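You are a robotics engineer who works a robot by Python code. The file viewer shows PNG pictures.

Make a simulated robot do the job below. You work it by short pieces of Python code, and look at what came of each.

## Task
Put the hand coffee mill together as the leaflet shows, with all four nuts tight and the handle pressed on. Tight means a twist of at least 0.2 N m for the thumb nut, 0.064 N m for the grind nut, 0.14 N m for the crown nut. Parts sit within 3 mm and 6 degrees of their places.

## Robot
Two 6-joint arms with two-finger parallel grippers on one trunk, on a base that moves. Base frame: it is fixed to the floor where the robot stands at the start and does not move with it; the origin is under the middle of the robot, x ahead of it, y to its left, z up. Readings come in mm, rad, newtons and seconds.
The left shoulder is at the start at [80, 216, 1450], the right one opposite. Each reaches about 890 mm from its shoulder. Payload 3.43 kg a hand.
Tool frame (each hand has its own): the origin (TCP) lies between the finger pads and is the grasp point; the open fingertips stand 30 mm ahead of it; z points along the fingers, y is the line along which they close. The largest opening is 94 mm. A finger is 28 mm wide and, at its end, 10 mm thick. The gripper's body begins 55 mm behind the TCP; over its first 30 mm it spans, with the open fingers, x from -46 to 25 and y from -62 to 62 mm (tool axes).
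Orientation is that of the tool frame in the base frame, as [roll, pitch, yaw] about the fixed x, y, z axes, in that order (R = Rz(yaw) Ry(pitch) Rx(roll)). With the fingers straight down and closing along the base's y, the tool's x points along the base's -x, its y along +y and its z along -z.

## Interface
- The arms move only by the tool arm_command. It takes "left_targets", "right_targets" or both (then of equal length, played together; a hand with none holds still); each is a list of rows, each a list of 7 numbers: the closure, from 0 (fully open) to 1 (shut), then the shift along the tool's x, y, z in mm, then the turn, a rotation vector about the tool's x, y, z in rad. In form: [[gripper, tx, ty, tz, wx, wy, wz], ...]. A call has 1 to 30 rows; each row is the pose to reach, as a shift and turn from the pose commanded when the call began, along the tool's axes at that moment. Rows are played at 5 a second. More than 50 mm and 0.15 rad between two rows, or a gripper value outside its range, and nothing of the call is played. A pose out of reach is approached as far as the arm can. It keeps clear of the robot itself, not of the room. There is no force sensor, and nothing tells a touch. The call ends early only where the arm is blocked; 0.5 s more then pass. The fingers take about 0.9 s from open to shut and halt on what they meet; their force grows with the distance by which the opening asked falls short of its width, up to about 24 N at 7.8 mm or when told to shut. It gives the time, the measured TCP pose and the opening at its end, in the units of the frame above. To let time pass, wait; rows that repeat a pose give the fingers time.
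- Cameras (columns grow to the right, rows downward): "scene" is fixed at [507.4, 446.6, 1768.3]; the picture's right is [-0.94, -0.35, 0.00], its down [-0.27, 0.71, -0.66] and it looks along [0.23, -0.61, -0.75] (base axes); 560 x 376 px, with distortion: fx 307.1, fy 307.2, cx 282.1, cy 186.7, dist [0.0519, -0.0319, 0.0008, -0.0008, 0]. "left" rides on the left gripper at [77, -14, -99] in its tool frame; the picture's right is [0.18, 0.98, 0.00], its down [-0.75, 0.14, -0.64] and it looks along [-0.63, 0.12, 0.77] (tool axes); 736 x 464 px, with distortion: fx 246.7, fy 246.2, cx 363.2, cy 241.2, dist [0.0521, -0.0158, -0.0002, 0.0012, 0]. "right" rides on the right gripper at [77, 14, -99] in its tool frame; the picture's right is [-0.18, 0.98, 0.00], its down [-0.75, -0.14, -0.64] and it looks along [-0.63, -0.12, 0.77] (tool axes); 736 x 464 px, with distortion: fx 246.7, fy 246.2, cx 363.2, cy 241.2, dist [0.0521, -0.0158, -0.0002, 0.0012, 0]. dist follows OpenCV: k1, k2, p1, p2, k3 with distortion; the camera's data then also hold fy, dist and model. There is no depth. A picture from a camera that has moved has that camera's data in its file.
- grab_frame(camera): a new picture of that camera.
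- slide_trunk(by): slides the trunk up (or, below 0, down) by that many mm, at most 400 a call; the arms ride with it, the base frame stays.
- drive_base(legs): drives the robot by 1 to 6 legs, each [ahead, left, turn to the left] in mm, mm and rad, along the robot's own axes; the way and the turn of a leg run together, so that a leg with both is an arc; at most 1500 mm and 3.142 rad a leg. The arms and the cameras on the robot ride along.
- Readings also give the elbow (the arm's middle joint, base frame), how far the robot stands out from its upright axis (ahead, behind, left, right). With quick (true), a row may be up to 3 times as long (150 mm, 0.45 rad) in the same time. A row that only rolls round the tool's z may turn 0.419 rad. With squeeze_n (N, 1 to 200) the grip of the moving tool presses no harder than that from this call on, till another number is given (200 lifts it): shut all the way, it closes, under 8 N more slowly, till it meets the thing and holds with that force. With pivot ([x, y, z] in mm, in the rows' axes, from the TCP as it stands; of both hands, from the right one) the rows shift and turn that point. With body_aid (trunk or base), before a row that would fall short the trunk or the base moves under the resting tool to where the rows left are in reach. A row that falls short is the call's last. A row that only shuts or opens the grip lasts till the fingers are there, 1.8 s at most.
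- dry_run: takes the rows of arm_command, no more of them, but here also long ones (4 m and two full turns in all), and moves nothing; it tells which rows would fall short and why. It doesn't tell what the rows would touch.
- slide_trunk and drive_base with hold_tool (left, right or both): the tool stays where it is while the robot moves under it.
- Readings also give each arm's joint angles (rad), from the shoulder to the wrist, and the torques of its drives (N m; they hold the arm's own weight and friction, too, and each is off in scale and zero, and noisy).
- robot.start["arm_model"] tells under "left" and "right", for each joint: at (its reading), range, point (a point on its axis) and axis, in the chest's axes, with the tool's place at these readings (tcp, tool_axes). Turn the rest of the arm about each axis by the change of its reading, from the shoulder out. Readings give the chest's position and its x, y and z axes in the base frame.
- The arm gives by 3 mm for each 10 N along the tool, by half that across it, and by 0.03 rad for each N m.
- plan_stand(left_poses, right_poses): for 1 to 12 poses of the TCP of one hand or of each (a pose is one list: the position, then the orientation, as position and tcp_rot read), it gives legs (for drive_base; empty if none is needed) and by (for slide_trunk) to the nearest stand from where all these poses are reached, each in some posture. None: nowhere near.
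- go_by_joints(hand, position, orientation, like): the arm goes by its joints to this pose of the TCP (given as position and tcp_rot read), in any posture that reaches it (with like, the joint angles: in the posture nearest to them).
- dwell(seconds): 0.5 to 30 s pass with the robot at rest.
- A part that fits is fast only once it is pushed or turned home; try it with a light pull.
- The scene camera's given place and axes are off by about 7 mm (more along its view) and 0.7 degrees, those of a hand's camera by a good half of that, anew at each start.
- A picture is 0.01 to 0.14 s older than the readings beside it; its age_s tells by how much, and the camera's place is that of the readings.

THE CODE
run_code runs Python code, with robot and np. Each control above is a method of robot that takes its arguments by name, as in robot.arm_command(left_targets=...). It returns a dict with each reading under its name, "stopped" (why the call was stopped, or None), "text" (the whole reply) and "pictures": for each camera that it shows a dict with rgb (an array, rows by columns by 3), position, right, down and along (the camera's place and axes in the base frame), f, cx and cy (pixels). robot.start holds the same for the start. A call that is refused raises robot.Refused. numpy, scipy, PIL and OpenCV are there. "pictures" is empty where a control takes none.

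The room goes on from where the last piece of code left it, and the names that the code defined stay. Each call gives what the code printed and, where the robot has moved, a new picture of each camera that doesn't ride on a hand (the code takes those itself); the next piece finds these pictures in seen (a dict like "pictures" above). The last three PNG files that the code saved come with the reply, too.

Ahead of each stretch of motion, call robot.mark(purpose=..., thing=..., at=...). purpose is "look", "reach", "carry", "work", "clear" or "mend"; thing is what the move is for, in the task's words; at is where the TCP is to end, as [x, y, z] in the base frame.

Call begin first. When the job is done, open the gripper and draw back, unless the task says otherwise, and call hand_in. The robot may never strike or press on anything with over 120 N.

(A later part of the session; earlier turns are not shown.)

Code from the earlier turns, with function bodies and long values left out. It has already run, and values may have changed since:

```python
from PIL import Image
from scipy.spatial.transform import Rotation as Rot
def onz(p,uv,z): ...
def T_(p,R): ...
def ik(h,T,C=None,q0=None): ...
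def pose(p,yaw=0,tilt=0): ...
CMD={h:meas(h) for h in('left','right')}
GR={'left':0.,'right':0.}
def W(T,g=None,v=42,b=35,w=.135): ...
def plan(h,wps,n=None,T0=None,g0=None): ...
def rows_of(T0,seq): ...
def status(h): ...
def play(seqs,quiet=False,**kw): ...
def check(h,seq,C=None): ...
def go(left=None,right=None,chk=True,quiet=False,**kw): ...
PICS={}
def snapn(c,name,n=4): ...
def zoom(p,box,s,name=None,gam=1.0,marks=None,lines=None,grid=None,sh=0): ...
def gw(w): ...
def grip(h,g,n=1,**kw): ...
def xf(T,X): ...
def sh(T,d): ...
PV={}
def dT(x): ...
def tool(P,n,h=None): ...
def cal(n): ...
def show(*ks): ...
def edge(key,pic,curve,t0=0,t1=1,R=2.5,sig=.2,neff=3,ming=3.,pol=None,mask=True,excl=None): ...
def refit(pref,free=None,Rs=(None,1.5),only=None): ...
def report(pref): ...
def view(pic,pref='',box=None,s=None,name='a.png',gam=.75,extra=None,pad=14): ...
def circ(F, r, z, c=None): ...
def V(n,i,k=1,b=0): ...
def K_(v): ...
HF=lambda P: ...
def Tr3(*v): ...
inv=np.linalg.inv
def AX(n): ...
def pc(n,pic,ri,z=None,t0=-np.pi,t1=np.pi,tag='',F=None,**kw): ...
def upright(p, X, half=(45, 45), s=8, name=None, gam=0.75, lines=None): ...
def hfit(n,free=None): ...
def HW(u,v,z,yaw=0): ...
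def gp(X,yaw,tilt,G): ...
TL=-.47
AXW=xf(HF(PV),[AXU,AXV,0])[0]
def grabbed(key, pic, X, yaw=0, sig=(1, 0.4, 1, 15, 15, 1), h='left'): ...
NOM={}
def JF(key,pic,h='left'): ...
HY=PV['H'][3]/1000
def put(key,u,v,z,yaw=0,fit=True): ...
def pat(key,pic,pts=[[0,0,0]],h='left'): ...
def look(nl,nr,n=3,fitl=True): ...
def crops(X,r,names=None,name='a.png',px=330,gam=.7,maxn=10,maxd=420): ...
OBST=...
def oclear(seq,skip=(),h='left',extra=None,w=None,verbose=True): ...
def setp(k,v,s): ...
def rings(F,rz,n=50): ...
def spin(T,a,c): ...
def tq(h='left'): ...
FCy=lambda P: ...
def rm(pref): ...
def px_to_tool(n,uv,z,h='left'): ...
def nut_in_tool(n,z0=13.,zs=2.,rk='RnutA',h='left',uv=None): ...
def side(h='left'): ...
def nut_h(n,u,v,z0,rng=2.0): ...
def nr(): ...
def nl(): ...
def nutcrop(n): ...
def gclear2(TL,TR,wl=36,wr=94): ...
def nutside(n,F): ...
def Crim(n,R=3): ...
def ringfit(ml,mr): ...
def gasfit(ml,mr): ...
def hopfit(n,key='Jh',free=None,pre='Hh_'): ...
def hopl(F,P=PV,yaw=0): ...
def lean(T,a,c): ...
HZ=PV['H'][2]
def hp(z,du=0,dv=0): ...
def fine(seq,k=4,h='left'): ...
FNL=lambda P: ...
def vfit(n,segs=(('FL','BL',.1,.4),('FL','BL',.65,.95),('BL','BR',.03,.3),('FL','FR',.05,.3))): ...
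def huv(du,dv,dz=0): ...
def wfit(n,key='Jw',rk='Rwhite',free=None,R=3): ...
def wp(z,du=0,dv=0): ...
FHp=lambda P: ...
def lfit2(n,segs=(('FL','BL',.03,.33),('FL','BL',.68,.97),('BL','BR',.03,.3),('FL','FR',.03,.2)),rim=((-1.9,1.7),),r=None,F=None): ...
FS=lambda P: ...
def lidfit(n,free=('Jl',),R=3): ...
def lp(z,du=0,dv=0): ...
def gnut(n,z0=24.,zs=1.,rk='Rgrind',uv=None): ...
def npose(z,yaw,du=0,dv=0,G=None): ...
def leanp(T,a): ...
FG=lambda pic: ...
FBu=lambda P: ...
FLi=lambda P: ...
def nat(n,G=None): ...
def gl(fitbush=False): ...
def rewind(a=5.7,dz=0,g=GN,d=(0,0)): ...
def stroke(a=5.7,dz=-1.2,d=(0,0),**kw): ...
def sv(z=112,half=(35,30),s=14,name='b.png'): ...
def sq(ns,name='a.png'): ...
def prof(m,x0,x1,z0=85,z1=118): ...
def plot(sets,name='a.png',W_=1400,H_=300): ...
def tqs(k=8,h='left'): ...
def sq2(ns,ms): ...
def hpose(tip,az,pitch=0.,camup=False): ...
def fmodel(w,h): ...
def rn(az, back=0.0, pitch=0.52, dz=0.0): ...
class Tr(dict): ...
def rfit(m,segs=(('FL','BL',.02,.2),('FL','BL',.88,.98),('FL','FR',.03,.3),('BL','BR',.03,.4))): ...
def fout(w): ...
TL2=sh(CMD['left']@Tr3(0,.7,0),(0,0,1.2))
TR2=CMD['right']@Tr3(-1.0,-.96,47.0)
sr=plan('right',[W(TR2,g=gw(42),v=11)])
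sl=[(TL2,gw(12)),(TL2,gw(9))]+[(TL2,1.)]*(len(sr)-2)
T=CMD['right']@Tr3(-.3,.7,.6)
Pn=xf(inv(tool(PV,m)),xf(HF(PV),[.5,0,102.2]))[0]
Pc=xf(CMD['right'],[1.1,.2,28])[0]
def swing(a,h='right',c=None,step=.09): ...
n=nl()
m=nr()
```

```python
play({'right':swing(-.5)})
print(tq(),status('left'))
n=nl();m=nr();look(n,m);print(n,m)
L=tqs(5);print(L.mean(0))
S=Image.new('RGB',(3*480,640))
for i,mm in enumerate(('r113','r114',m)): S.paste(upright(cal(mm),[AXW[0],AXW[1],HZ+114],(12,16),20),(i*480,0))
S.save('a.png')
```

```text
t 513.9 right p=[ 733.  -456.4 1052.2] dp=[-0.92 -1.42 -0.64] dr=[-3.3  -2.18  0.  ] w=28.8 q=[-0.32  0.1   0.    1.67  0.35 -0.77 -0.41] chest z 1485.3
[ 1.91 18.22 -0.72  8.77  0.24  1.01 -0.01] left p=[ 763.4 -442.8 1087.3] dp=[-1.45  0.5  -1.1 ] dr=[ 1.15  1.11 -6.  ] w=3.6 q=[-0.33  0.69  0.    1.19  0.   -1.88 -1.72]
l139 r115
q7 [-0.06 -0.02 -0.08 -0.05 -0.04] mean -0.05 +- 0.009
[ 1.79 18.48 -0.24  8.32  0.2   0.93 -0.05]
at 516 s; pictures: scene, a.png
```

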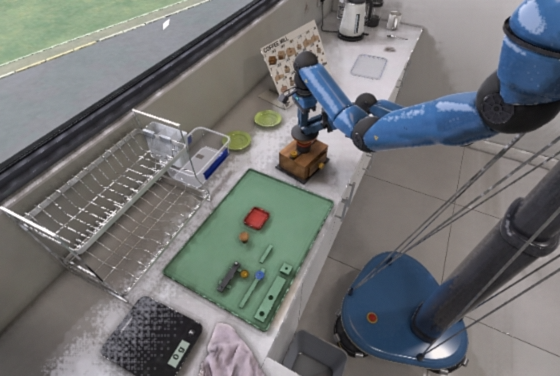

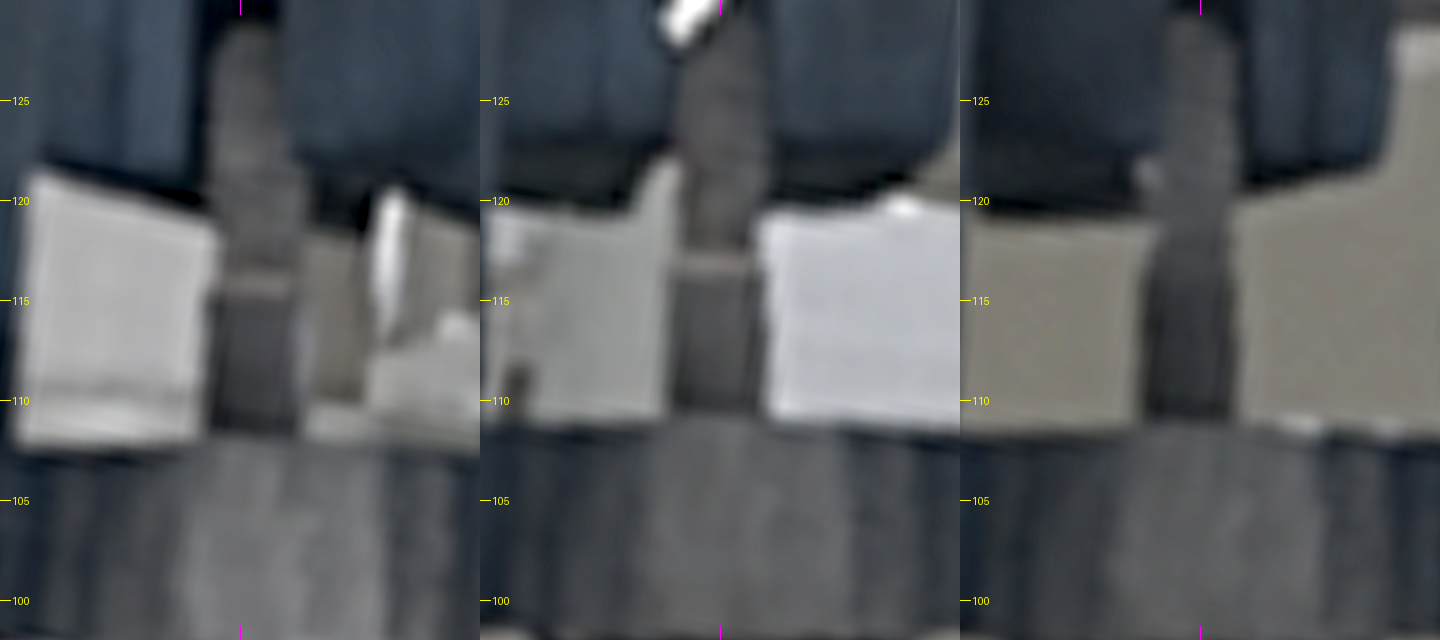

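```python
setp('Pcrown',[771.5,87,875.5],[3,3,3]);setp('Qcrown',[12,-7,6.3],[1,3,1]);rm('C_crown')
FCr=AX('Pcrown')
for n in ('l99','l100','l101'):
    edge(f'Cr_{n}_o',n,circ(FCr,V('Qcrown',0),V('Qcrown',1)),-np.pi,np.pi,R=4,neff=5,mask=False)
    edge(f'Cr_{n}_t',n,circ(FCr,V('Qcrown',2),K_(0)),-np.pi,np.pi,R=2.5,neff=2,mask=False,ming=.8)
refit('Cr_',free=['Pcrown','Qcrown'],Rs=(None,3,2,1.5),only=lambda k:k.startswith('Cr_'));show('Pcrown','Qcrown');report('Cr_')
crops((771.5,87,866),22,px=300,name='a.png',maxd=300)
OBST['crown']=(PV['Pcrown'][0],PV['Pcrown'][1],12.5,876)
for yw in (-1.69,-1.85,-2.0):
    oclear([(gp(PV['Pblue'],yw,TL,(-8,.3,25)),gw(35))])
```

```text
Pcrown [771.67  87.46 873.45] +- [0.27 0.23 1.75]
Qcrown [12.18 -6.69  5.95] +- [0.15 0.48 0.09]
Cr_l99_o:50 +0.02/0.40 | Cr_l99_t:41 +0.13/0.48 | Cr_l100_o:50 -0.03/0.49 | Cr_l100_t:47 -0.37/0.63 | Cr_l101_o:50 -0.02/0.40 | Cr_l101_t:48 +0.11/0.79
1 rows {'crown': (2.5, 0)}
1 rows {'crown': (-0.6, 0)}
1 rows {'crown': (-1.3, 0)}
at 516 s; pictures: a.png
```

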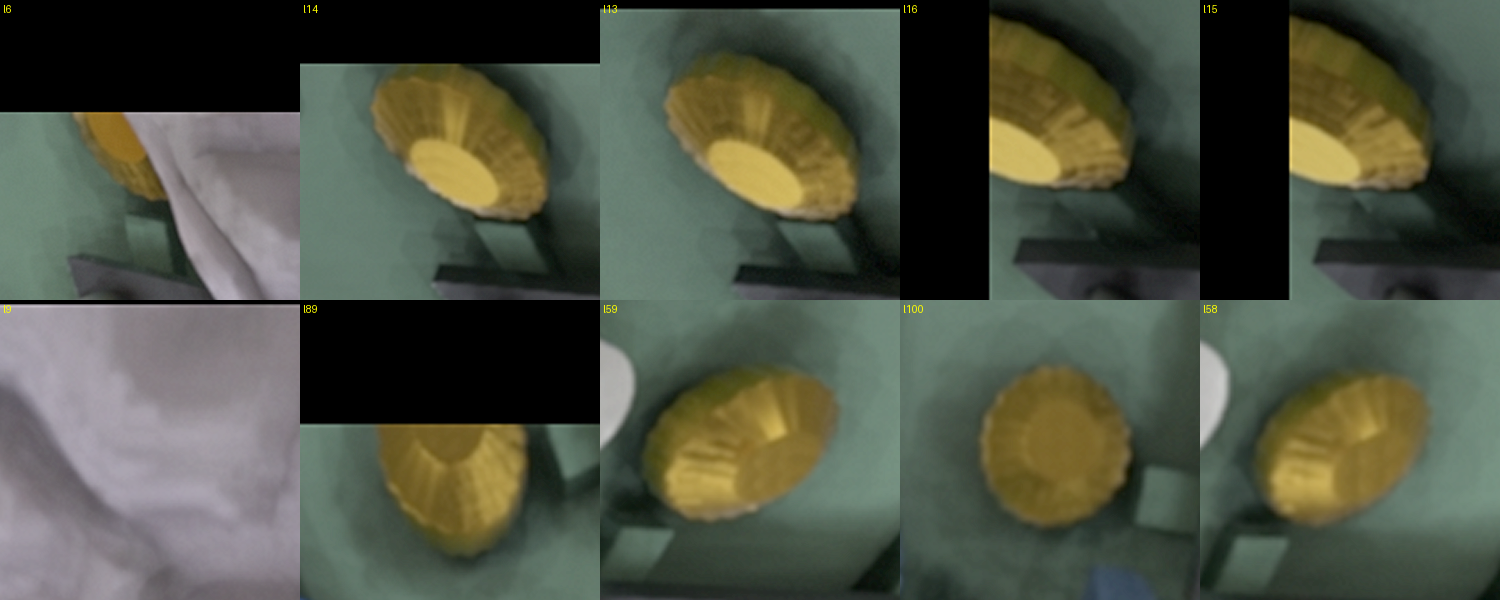

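```python
OBST['crown']=(771.7,87.5,12.3,868);OBST['crowntop']=(771.7,87.5,8,875.5)
for yw in (-1.69,-1.55,-1.45):
    oclear([(gp(PV['Pblue'],yw,TL,(-8,.3,25)),gw(34))])
OBST['mnut']=(AXW[0],AXW[1],16,HZ+108.3)
YB=-1.55;GB=(-8,.3,25.3)
Tp=gp(PV['Pblue'],YB,TL,GB)
# right hand: camera pose, 45 mm nearer and 22 mm higher than before
TRc=T_(np.array([672.39,-666.06,1016.34])+np.array([30,30,22]),np.array([[-0.75,-0.03,0.66],[-0.02,1.,0.02],[-0.66,0.,-0.75]]))
TRc[:3,:3]=Rot.from_matrix(TRc[:3,:3]).as_matrix()
wr=[W(CMD['right']@Tr3(0,0,-70),g=gw(44),b=20,v=25),W(sh(TRc,(-35,30,25)),b=30),W(TRc,g=gw(44))]
wl=[W(sh(CMD['left'],(0,0,2)),g=gw(8),v=1.2,b=0),W(sh(CMD['left'],(0,0,22)),g=gw(14),b=10,v=15),W(pose((775,-370,1105),-2.25,-.15),g=gw(34),b=40),W(sh(Tp,(10,-40,120)),b=50),W(sh(Tp,(0,0,30)),v=30)]
sl=plan('left',wl);sr=plan('right',wr);print(len(sl),len(sr),check('left',sl)[:2],check('right',sr)[:2])
oclear(fine(sl)[12:]);oclear(fine(sr,h='right'),h='right',w=44)
sr=sr+[sr[-1]]*(len(sl)-len(sr));print([round(gclear2(a[0],b[0],94*(1-a[1]),44)) for a,b in zip(sl,sr)])
print(robot.dry_run(left_targets=rows_of(CMD['left'],sl),right_targets=rows_of(CMD['right'],sr))['text'][:300])
```

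```text
1 rows {'crown': (3.3, 0), 'crowntop': (7.6, 0)}
1 rows {'crown': (5.4, 0), 'crowntop': (9.7, 0)}
1 rows {'crown': (6.4, 0), 'crowntop': (10.7, 0)}
19 9 (np.float64(5.5257248821019695), 7) (np.float64(1.5493806415266047e-12), 5)
64 rows {'shaft': (9.7, 0), 'crowntop': (17.4, 63), 'crown': (20.3, 63)}
36 rows {'mnut': (3.7, 1), 'mbush': (5.0, 0), 'mhop': (5.2, 0), 'shaft': (15.7, 3)}
[10, 17, 30, 61, 119, 167, 221, 269, 308, 340, 371, 402, 435, 469, 501, 521, 535, 548, 555]
left hand would fall short: row 7, 8 (row 7: joint 5 at its end (1 is at the shoulder); short by 21.0 mm and 0.035 rad; another posture of the arm reaches the last pose; with body_aid the robot looks for a place from which the rows are in reach)
at 516 s; pictures: scene
```

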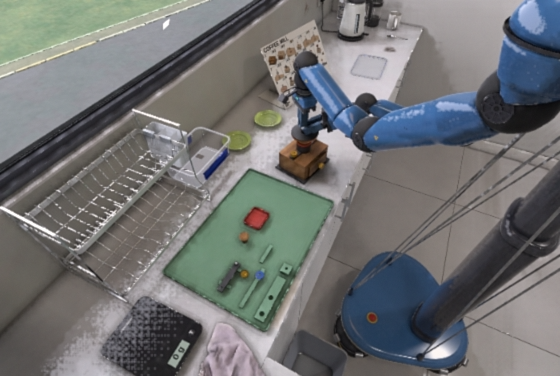

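```python
wl=[W(sh(CMD['left'],(0,0,1)),g=gw(9),v=1.2,b=0),W(sh(CMD['left'],(0,0,20)),g=gw(14),b=10,v=15),W(pose((790,-370,1090),-2.3,-.15),g=gw(34),b=40),W(pose((775,-230,1020),-1.95,-.3),b=50),W(sh(Tp,(5,-35,95)),b=45),W(sh(Tp,(0,0,30)),v=30)]
sl=plan('left',wl);sr=plan('right',wr);ok=check('left',sl)[0]<.5;print(check('left',sl)[:2]);oclear(fine(sl)[12:])
print([round(float(ik('left',T)[0][5]),2) for T,g in sl])
if ok:
    robot.mark(purpose='clear',thing='grind nut',at=[float(x) for x in TRc[:3,3]])
    grip('right',gw(42),quiet=True)
    robot.mark(purpose='reach',thing='blue washer',at=[float(x) for x in Tp[:3,3]])
    play({'left':sl,'right':plan('right',wr,12)})
    n=nl();m=nr();look(n,m);print(n,m);hfit(m)
    upright(cal(m),[AXW[0],AXW[1],HZ+110],(45,35),11,'b.png')
    view(n,'none',box=(240,60,500,300),extra=rings(AX('Pblue'),((13,0),(4.1,0)))+rings(FCr,((12.2,-6.7),)),name='a.png')
    Image.fromarray(PICS[m]['rgb']).save('c.png')
```

```text
(np.float64(7.748157057671769e-12), 0)
60 rows {'crowntop': (17.4, 59), 'crown': (20.3, 59), 'shaft': (24.1, 0)}
[-1.88, -1.91, -1.94, -1.93, -1.92, -1.91, -1.89, -1.87, -1.86, -1.86, -1.84, -1.83, -1.8, -1.77, -1.71, -1.64, -1.55, -1.51]
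t 521.9 left p=[727.9  68.9 914.3] dp=[ 0.58 -1.27 -3.79] dr=[-0.99 -0.55 -5.86] w=34.1 q=[ 0.5   0.2   0.    1.37 -0.46 -1.5  -1.7 ] chest z 1485.3
t 521.9 right p=[ 701.3 -635.9 1037. ] dp=[-1.09  0.16 -1.34] dr=[-2.09 -0.38  0.42] w=44.0 q=[ 0.01  0.2   0.    1.66  0.26 -1.18 -0.39] chest z 1485.3
l140 r116
at 522 s; pictures: scene, b.png, a.png, c.png
```

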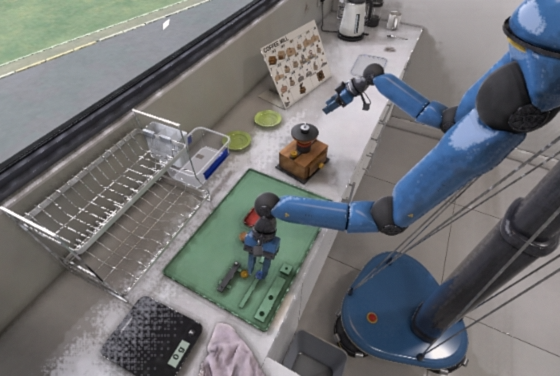

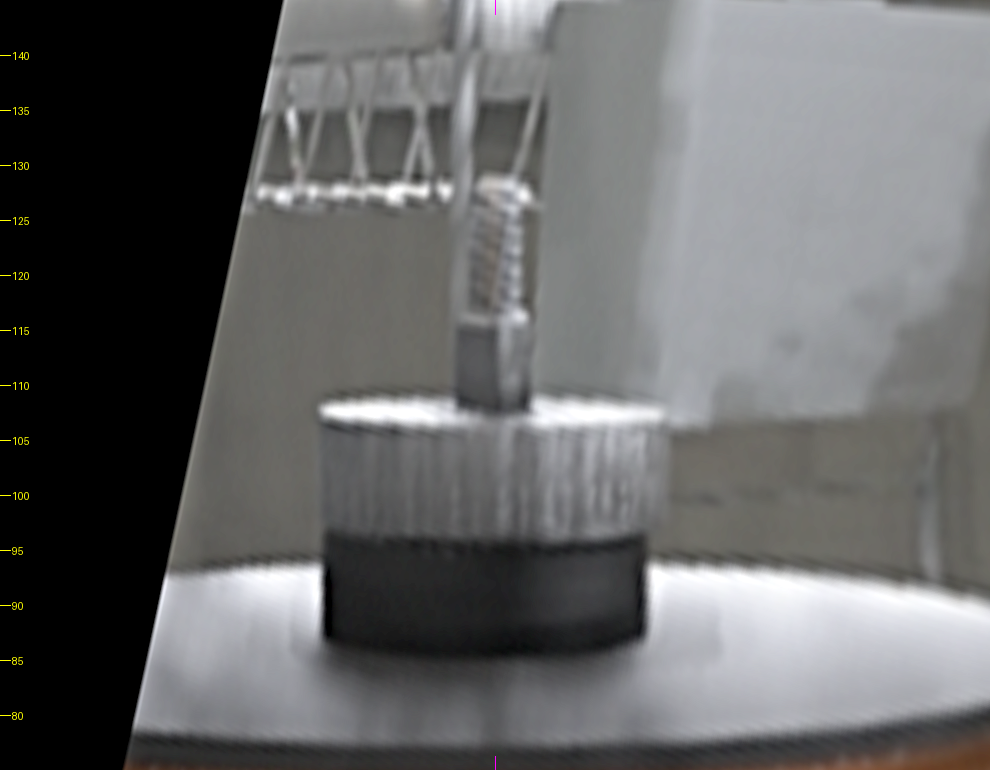

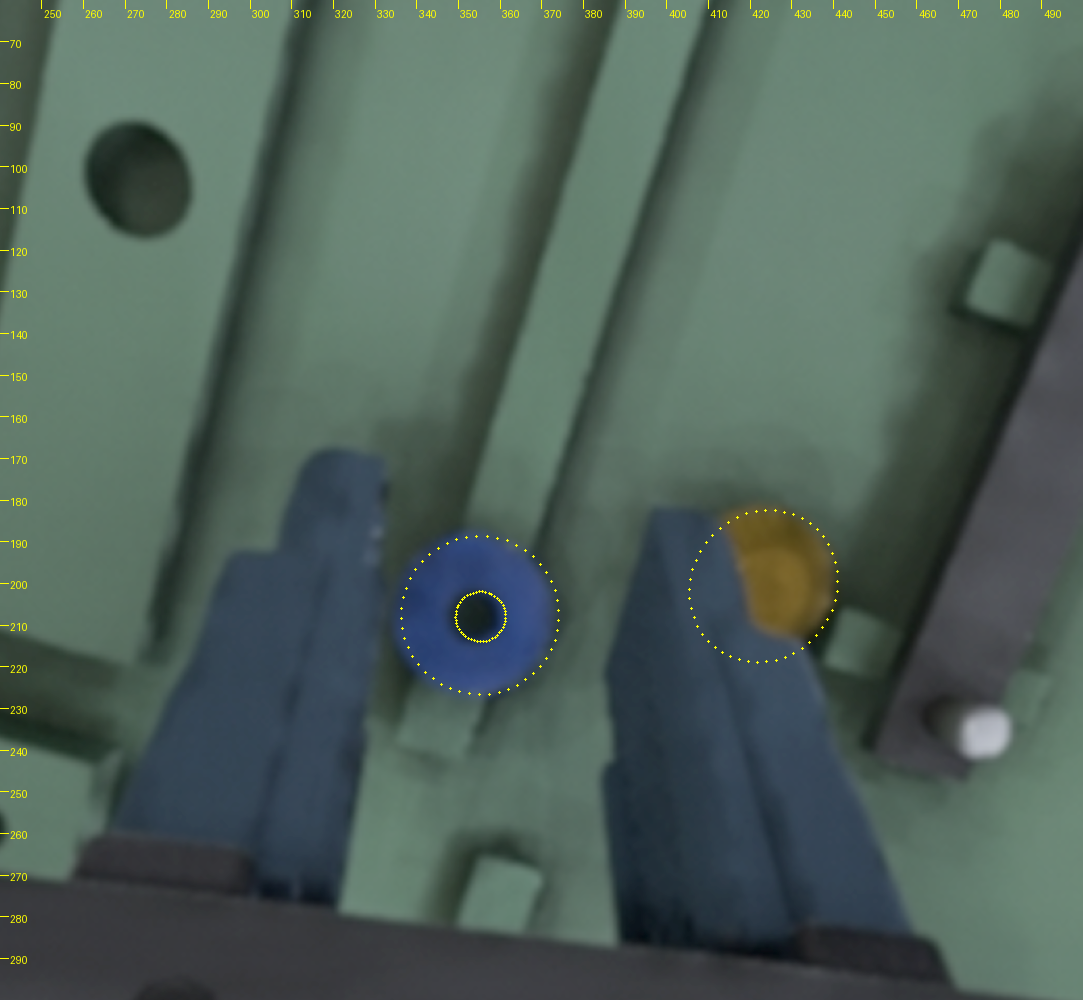

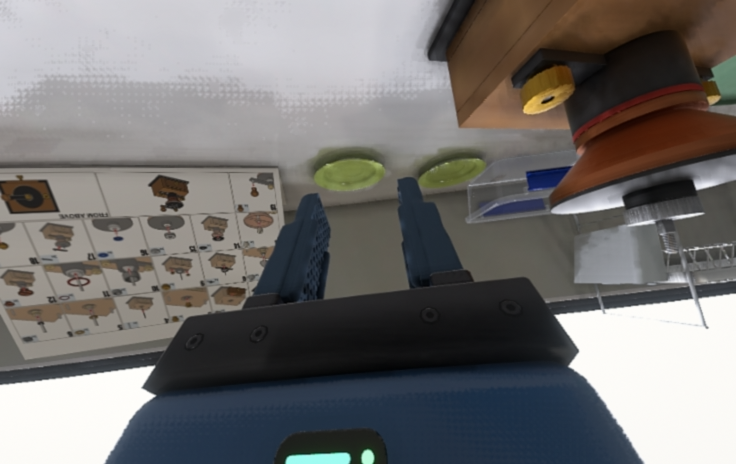

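```python
n='l140'
pc('blue',n,0,R=3.5,mask=False,neff=6);pc('blue',n,1,R=2.5,mask=False)
refit(('C_blue_'+n,),free=['d_'+n+'l'],Rs=(None,2,1.5));show('d_'+n+'l')
Xb=xf(inv(tool(PV,n)),PV['Pblue'])[0];print(Xb)
d=Xb-np.array(GB)
T=sh(CMD['left']@Tr3(*d),(0,0,.3))
go(left=[W(T,g=gw(33),v=10)])
n=nl();snapn('left',n,4);tool(PV,n);print(n,tq())
pc('blue',n,0,R=3.5,mask=False,neff=6,t0=2,t1=4.3);pc('blue',n,0,R=3.5,mask=False,neff=6,t0=-1.1,t1=1.1,tag='b');pc('blue',n,1,R=2.5,mask=False)
refit(('C_blue_'+n,),free=['d_'+n+'l'],Rs=(None,2,1.5));show('d_'+n+'l')
print(xf(inv(tool(PV,n)),PV['Pblue'])[0])
view(n,'C_blue',box=(290,140,470,270),name='a.png')
```

```text
d_l140l [-0.12  1.19  0.24 -0.37  0.02 -0.15] +- [0.27 0.1  0.4  1.49 1.49 1.5 ]
[-19.62  -1.73  47.94]
t 523.2 left p=[726.9  68.8 889.1] dp=[ 1.61 -1.22 -3.84] dr=[-0.03  1.42 -4.87] w=33.0 q=[ 0.5   0.2   0.    1.28 -0.47 -1.42 -1.66] chest z 1485.3
l141 [ 1.98 11.11 -0.38  8.69 -0.33  0.08 -0.19]
d_l141l [-0.77  1.18  0.28 -0.17 -0.04 -0.04] +- [0.19 0.07 0.28 1.5  1.5  1.5 ]
[-7.03 -0.06 25.71]
at 523 s; pictures: scene, a.png
```

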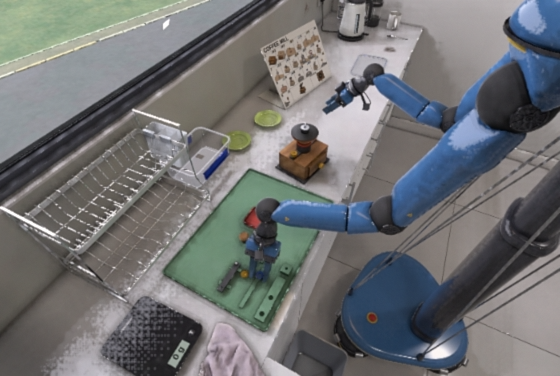

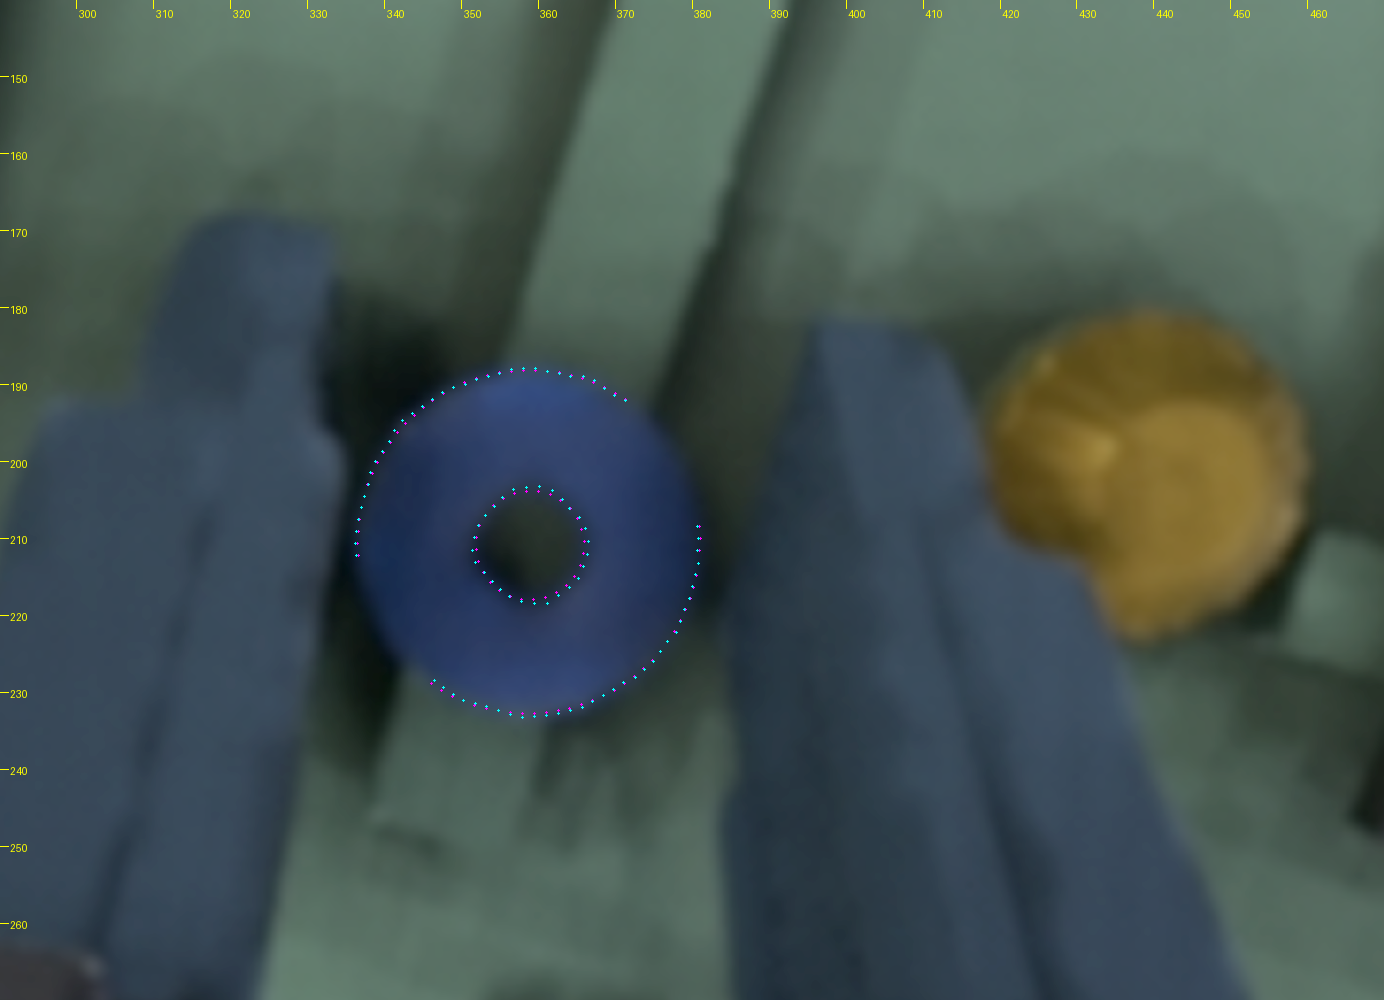

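```python
T=sh(CMD['left']@Tr3(0,-.3,0),(0,0,1.8))
play({'left':[(T,gw(30)),(T,gw(28))]},quiet=True)
grip('left',1.)
n=nl();snapn('left',n,4);tool(PV,n);print(n,tq())
PV['d_'+n+'l']=PV['d_l141l'].copy()
grabbed('Jb',n,PV['Pblue'],sig=(1.5,1,1,25,25,1))
def bfit(n,key='Jb',rk='Rblue'):
    F=JF(key,n)
    edge(f'{key}_{n}_h',n,circ(F,V(rk,1),K_(0)),-np.pi,np.pi,R=2.5,mask=False,neff=6,ming=1.)
    edge(f'{key}_{n}_o',n,circ(F,V(rk,0),K_(0)),2.7,4.4,R=2.5,mask=False,neff=5,ming=1.5)
    edge(f'{key}_{n}_n',n,circ(F,V(rk,0),K_(0)),-1.2,.4,R=2.5,mask=False,neff=5,ming=1.5)
    refit(f'{key}_{n}',free=[key],only=lambda k:k.startswith(f'{key}_{n}'),Rs=(None,2,1.5));report(f'{key}_{n}');show(key);print((NOM[key]@dT(PV[key]))[:3,3])
bfit(n)
view(n,'Jb_',box=(310,160,410,260),name='a.png')
```

```text
t 524.4 left p=[726.2  67.8 891.9] dp=[ 1.21 -2.21 -2.84] dr=[-0.03  1.42 -4.87] w=23.0 q=[ 0.49  0.2   0.    1.29 -0.47 -1.43 -1.66] chest z 1485.3
l142 [ 1.88 10.77 -0.17  7.93 -0.35  0.16 -0.06]
Jb_l142_h:18 -0.19/0.60 | Jb_l142_o:13 +0.34/0.62 | Jb_l142_n:7 -0.15/0.93
Jb [-0.67 -0.33  0.06 -1.45  4.45 -0.  ] +- [ 0.12  0.11  0.76 22.78 24.31  1.  ]
[-8.47 -0.56 27.89]
at 524 s; pictures: scene, a.png
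```

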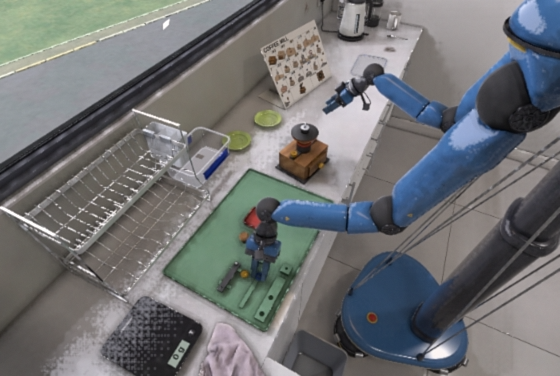

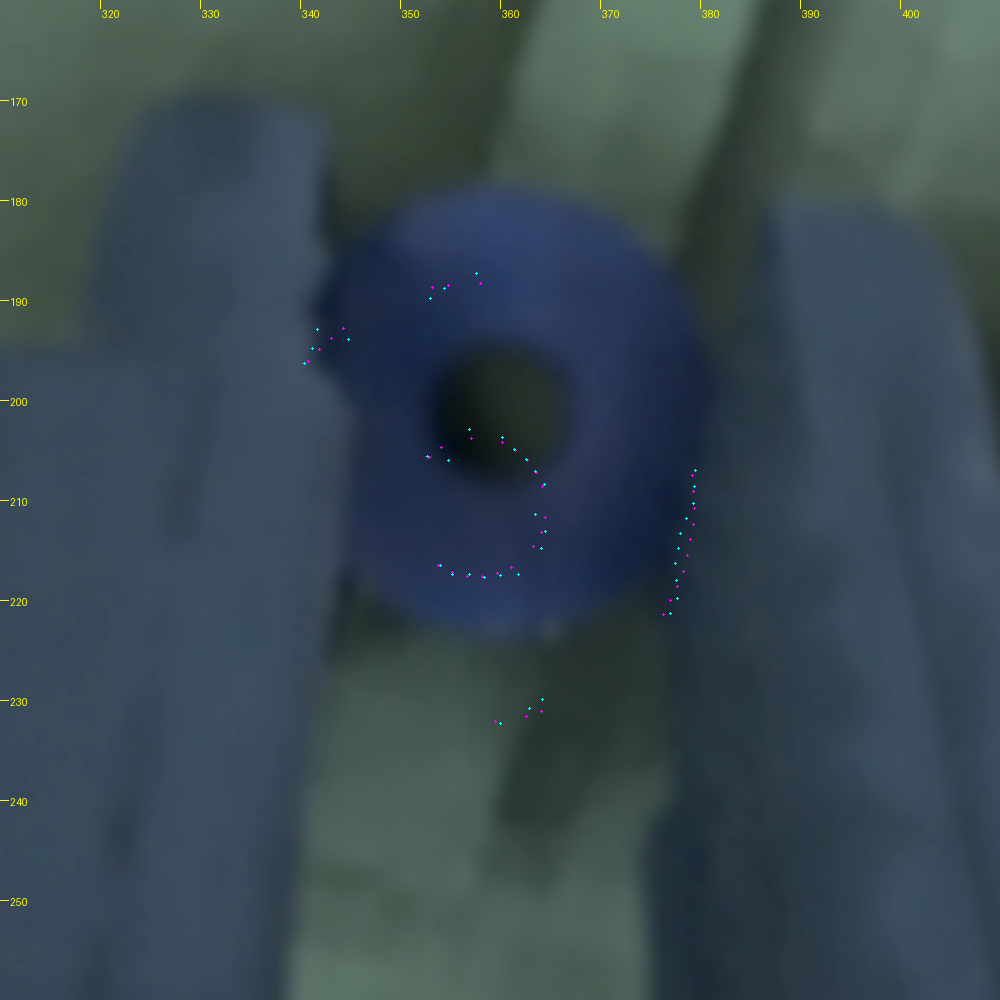

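```python
n='l142';rm('Jb_')
Xw=onz(cal(n),(360.2,201.2),861.9);Xw=np.ravel(Xw);print(Xw)
setp('Pblue',[Xw[0],Xw[1],861.9],[2,2,.1]);rm('C_blue')
Xb=xf(inv(tool(PV,n)),PV['Pblue'])[0];print(Xb)
robot.mark(purpose='mend',thing='blue washer',at=[float(x) for x in CMD['left'][:3,3]])
grip('left',gw(33),quiet=True)
T=CMD['left']@Tr3(*(Xb-np.array([-8,0.3,24.8])))
oclear([(T,gw(33))])
go(left=[W(T,v=4)])
n=nl();snapn('left',n,4);tool(PV,n);print(n,tq());PV['d_'+n+'l']=PV['d_l141l'].copy()
pc('blue',n,0,R=3.5,mask=False,neff=6,t0=2,t1=4.3);pc('blue',n,0,R=3.5,mask=False,neff=6,t0=-1.1,t1=1.1,tag='b');pc('blue',n,1,R=3,mask=False)
refit(('C_blue_'+n,),free=['Pblue'],Rs=(None,2,1.5));show('Pblue')
print(xf(inv(tool(PV,n)),PV['Pblue'])[0])
view(n,'C_blue',box=(290,140,470,270),name='a.png')
```

```text
[727.32  79.99 861.9 ]
[-3.32 -0.01 30.58]
1 rows {'crown': (8.5, 0), 'crowntop': (12.8, 0)}
t 526.1 left p=[725.7  76.7 889.3] dp=[ 1.16 -0.1  -2.41] dr=[-4.03  1.35 -3.87] w=33.1 q=[ 0.51  0.2   0.    1.27 -0.47 -1.42 -1.67] chest z 1485.3
l143 [ 1.62 10.94 -0.28  8.59 -0.29  0.19 -0.18]
Pblue [726.83  80.65 861.92] +- [0.05 0.05 0.1 ]
[-8.59  0.43 25.16]
at 526 s; pictures: scene, a.png
```

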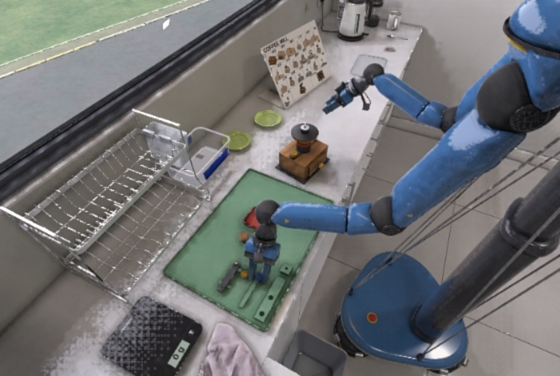

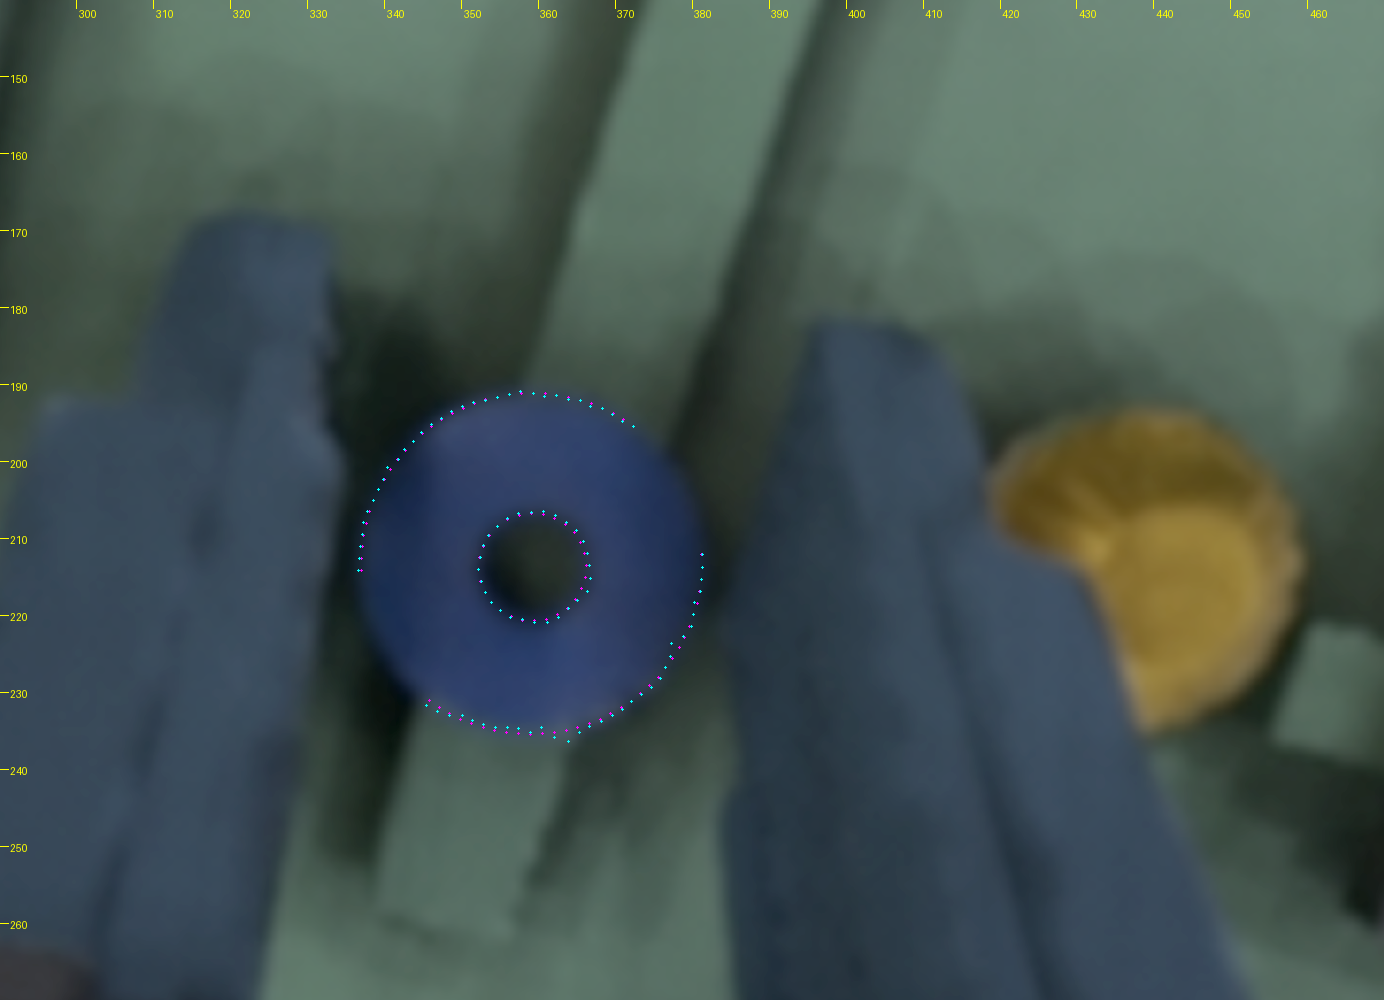

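```python
robot.mark(purpose='reach',thing='blue washer',at=[float(x) for x in CMD['left'][:3,3]])
grip('left',1.,squeeze_n=14)
n=nl();snapn('left',n,4);tool(PV,n);print(n,tq())
PV['d_'+n+'l']=PV['d_l141l'].copy()
grabbed('Jb',n,PV['Pblue'],sig=(1.5,1,1,25,25,1))
bfit(n)
view(n,'Jb_',box=(310,160,410,260),name='a.png')
```

```text
t 527.1 left p=[726.   76.7 888.9] dp=[ 1.46 -0.1  -2.81] dr=[-4.03  1.35 -3.87] w=23.5 q=[ 0.51  0.21  0.    1.27 -0.47 -1.42 -1.67] chest z 1485.3
l144 [ 1.59 11.85 -0.38  8.5  -0.41  0.22 -0.12]
Jb_l144_h:29 +0.01/0.25 | Jb_l144_o:24 -0.11/0.49 | Jb_l144_n:22 -0.11/0.30
Jb [ -0.58  -0.06   0.31 -22.78   5.96  -0.  ] +- [ 0.09  0.1   0.79 18.61 21.45  1.  ]
[-8.27 -0.48 24.52]
at 527 s; pictures: scene, a.png
```

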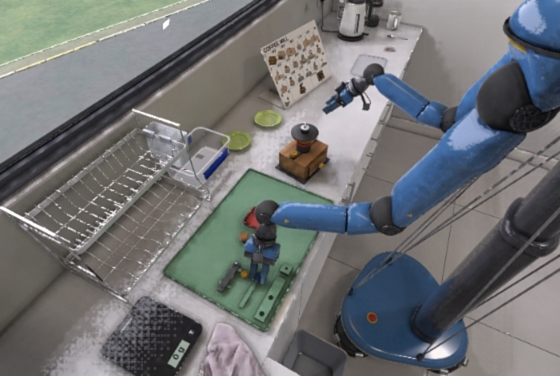

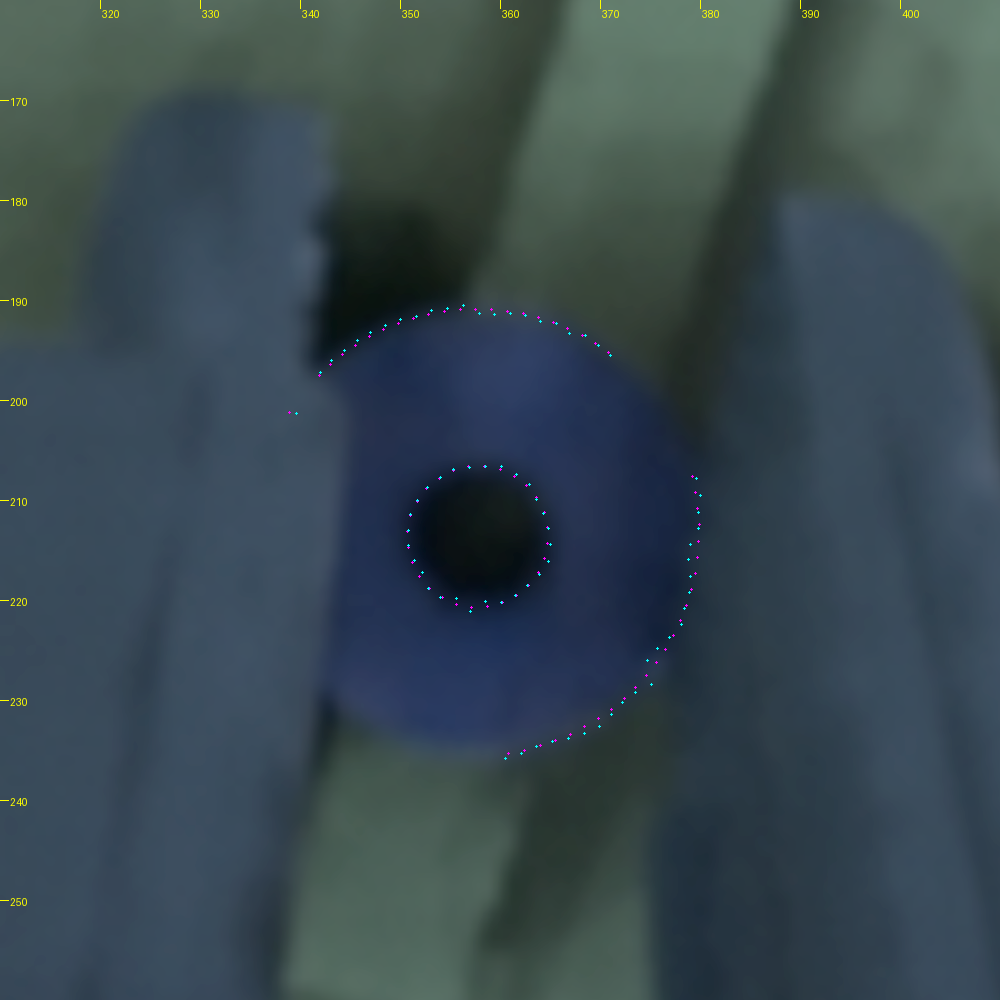

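```python
yb=(-2.65-YB)-HY
def bp(z,du=0,dv=0): return put('Jb',.5+du,0+dv,z,yb,fit=False)
Db=NOM['Jb']@dT(PV['Jb']);bm=xf(Db,[[r*np.cos(t),r*np.sin(t),-3] for t in np.linspace(0,6.28,24) for r in (13,8,4.1)])
wps=[W(sh(CMD['left'],(0,0,55)),b=35,v=30),W(bp(152,-5,80),b=45),W(bp(148),b=7,v=30),W(bp(139),v=10)]
seq=plan('left',wps);c=oclear(fine(seq),extra=bm,w=24);print(check('left',seq)[:2],min(gclear2(T,CMD['right'],24,44) for T,g in seq))
if c>4 and check('left',seq)[0]<.5:
    robot.mark(purpose='carry',thing='blue washer',at=[float(x) for x in bp(112)[:3,3]])
    go(left=wps)
    n=nl();m=nr();look(n,m);print(n,m);hfit(m)
    lfit2(n,rim=((-1.6,.2),(.8,2.)),r=V('Qlid',0),F=FLi)
    pat('Jb',n,[[0,0,0]])
    view(n,'none',box=(325,180,395,245),extra=rings(JF('Jb',n),((4.1,0),(13,0)),30)+rings(lambda P:HW(.5,0,0),((2.3,129.5),),12),name='a.png',gam=.6)
    upright(cal(m),[AXW[0],AXW[1],HZ+125],(35,28),14,'b.png',lines=rings(JF('Jb',m),((13,0),(13,-3))))
```

```text
72 rows {'shaft': (6.4, 71), 'crown': (13.1, 0), 'crowntop': (17.4, 1), 'mnut': (23.2, 71)}
(np.float64(8.482895845299689e-12), 17) 91.99991136080577
t 531.2 left p=[ 751.6 -453.5 1097.4] dp=[-1.06 -0.16 -2.11] dr=[-0.25 -0.14  0.75] w=23.6 q=[-0.51  0.59  0.    1.34 -0.47 -1.78 -1.94] chest z 1485.3
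l145 r117
He_l145_0:24 -0.12/0.07 | He_l145_1:25 -0.06/0.14 | He_l145_2:29 -0.10/0.34 | He_l145_3:18 +0.13/0.14 | He_l145_rim0:50 -0.02/0.28 | He_l145_rim1:37 -0.10/0.43
d_l145l [ 0.03  1.96 -0.9   1.54  1.44  0.4 ] +- [0.13 0.13 0.24 0.87 0.94 1.12]
Jb l145 [[0.99, -0.69, 136.97]] tilt [20.  9.] yaw -0.773
at 531 s; pictures: scene, a.png, b.png
```

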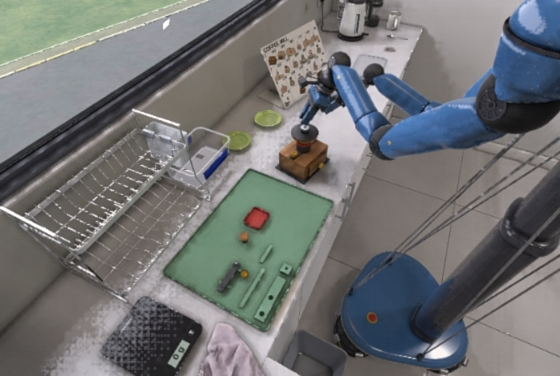

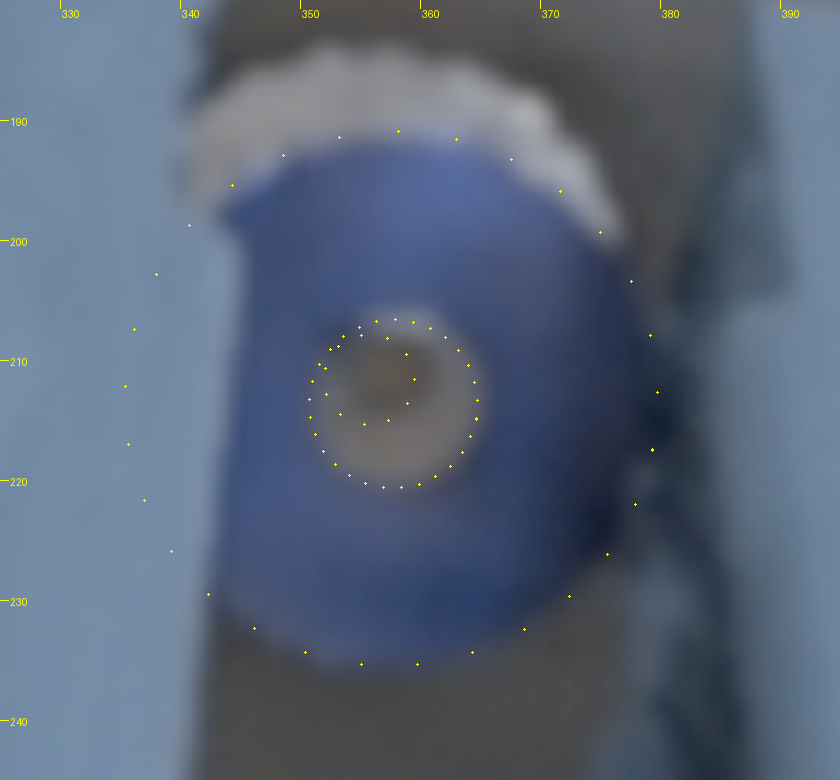

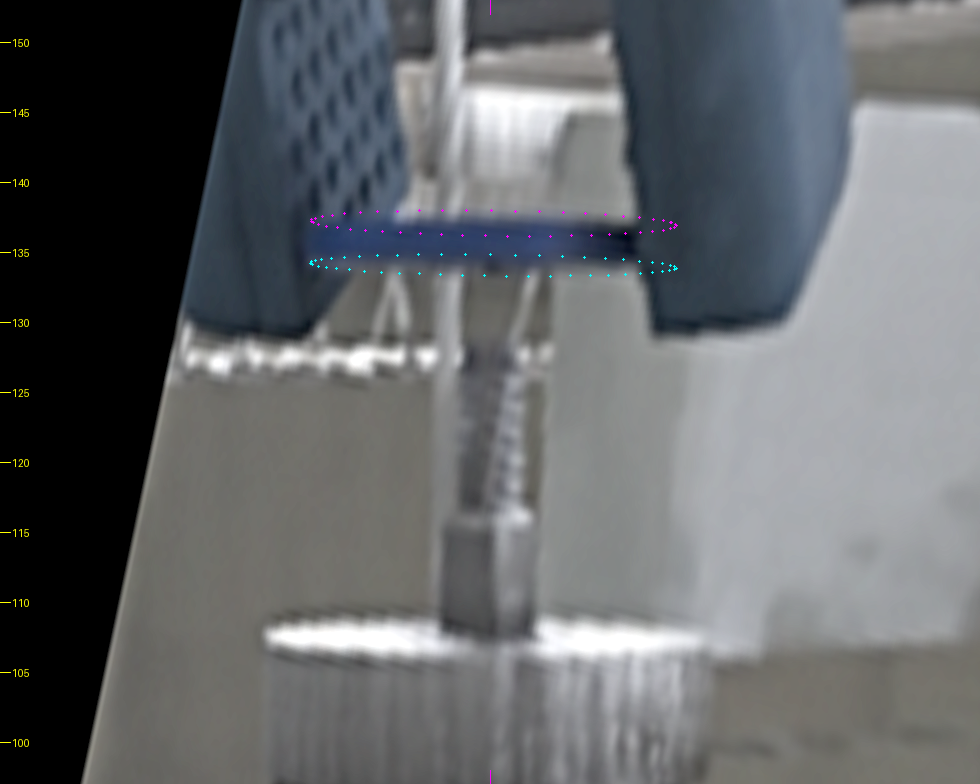

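```python
T1=sh(CMD['left'],huv(-.1,.2,-12))
go(left=[W(T1,b=0,v=6),W(sh(T1,(0,0,-8.2)),v=3)])
n=nl();m=nr();look(n,m);print(n,m,tq());hfit(m)
view(n,'none',box=(325,180,395,245),extra=rings(JF('Jb',n),((4.1,0),),30),name='a.png',gam=.6,s=9)
upright(cal(m),[AXW[0],AXW[1],HZ+115],(35,22),14,'b.png')
```

```text
t 532.6 left p=[ 751.9 -452.9 1077.7] dp=[-0.73  0.22 -1.61] dr=[1.33 0.69 1.66] w=23.6 q=[-0.51  0.58  0.    1.3  -0.46 -1.74 -1.92] chest z 1485.3
l146 r118 [ 1.69 16.14 -0.44  8.12 -0.31  0.4  -0.05]
at 533 s; pictures: scene, a.png, b.png
```

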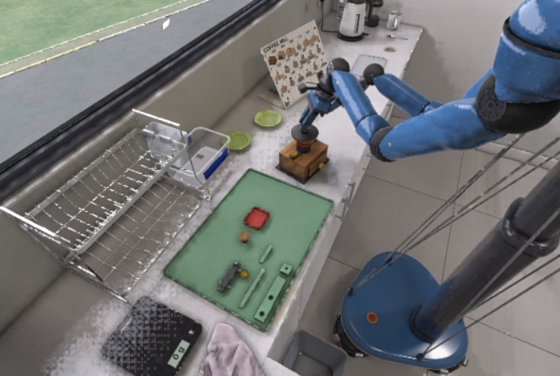

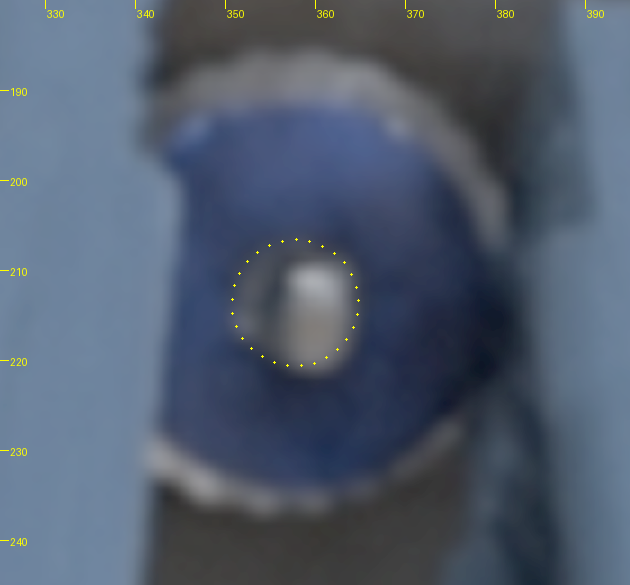

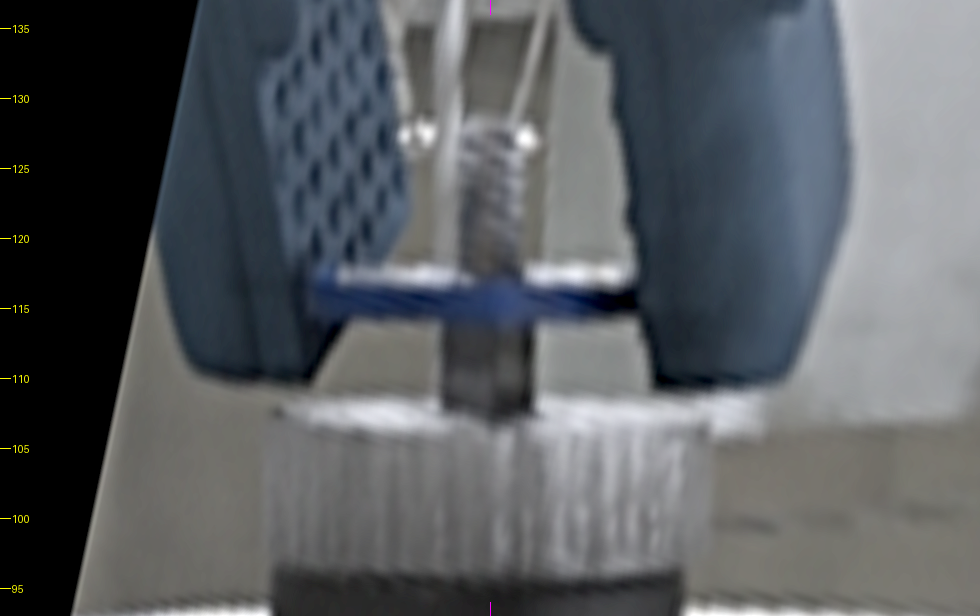

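```python
T=sh(CMD['left'],(0,0,-1.3))
robot.mark(purpose='clear',thing='blue washer',at=[float(x) for x in T[:3,3]])
play({'left':[(T,1.)]},quiet=True)
grip('left',gw(34),squeeze_n=200)
n=nl();m=nr();look(n,m);print(n,m,tq());hfit(m)
zoom(PICS[n],(325,180,395,245),9,'c.png',gam=.6)
upright(cal(m),[AXW[0],AXW[1],HZ+115],(35,22),14,'b.png')
crops((811,112,865),62,px=380,name='a.png',maxd=330,maxn=8)
```

```text
t 533.9 left p=[ 752.9 -451.6 1076.8] dp=[ 0.27  1.52 -1.21] dr=[-0.25 -0.14  0.75] w=33.4 q=[-0.51  0.57  0.    1.3  -0.46 -1.74 -1.92] chest z 1485.3
l147 r119 [ 1.29 16.9  -0.42  8.56 -0.29  0.32 -0.1 ]
at 534 s; pictures: scene, c.png, b.png, a.png
```

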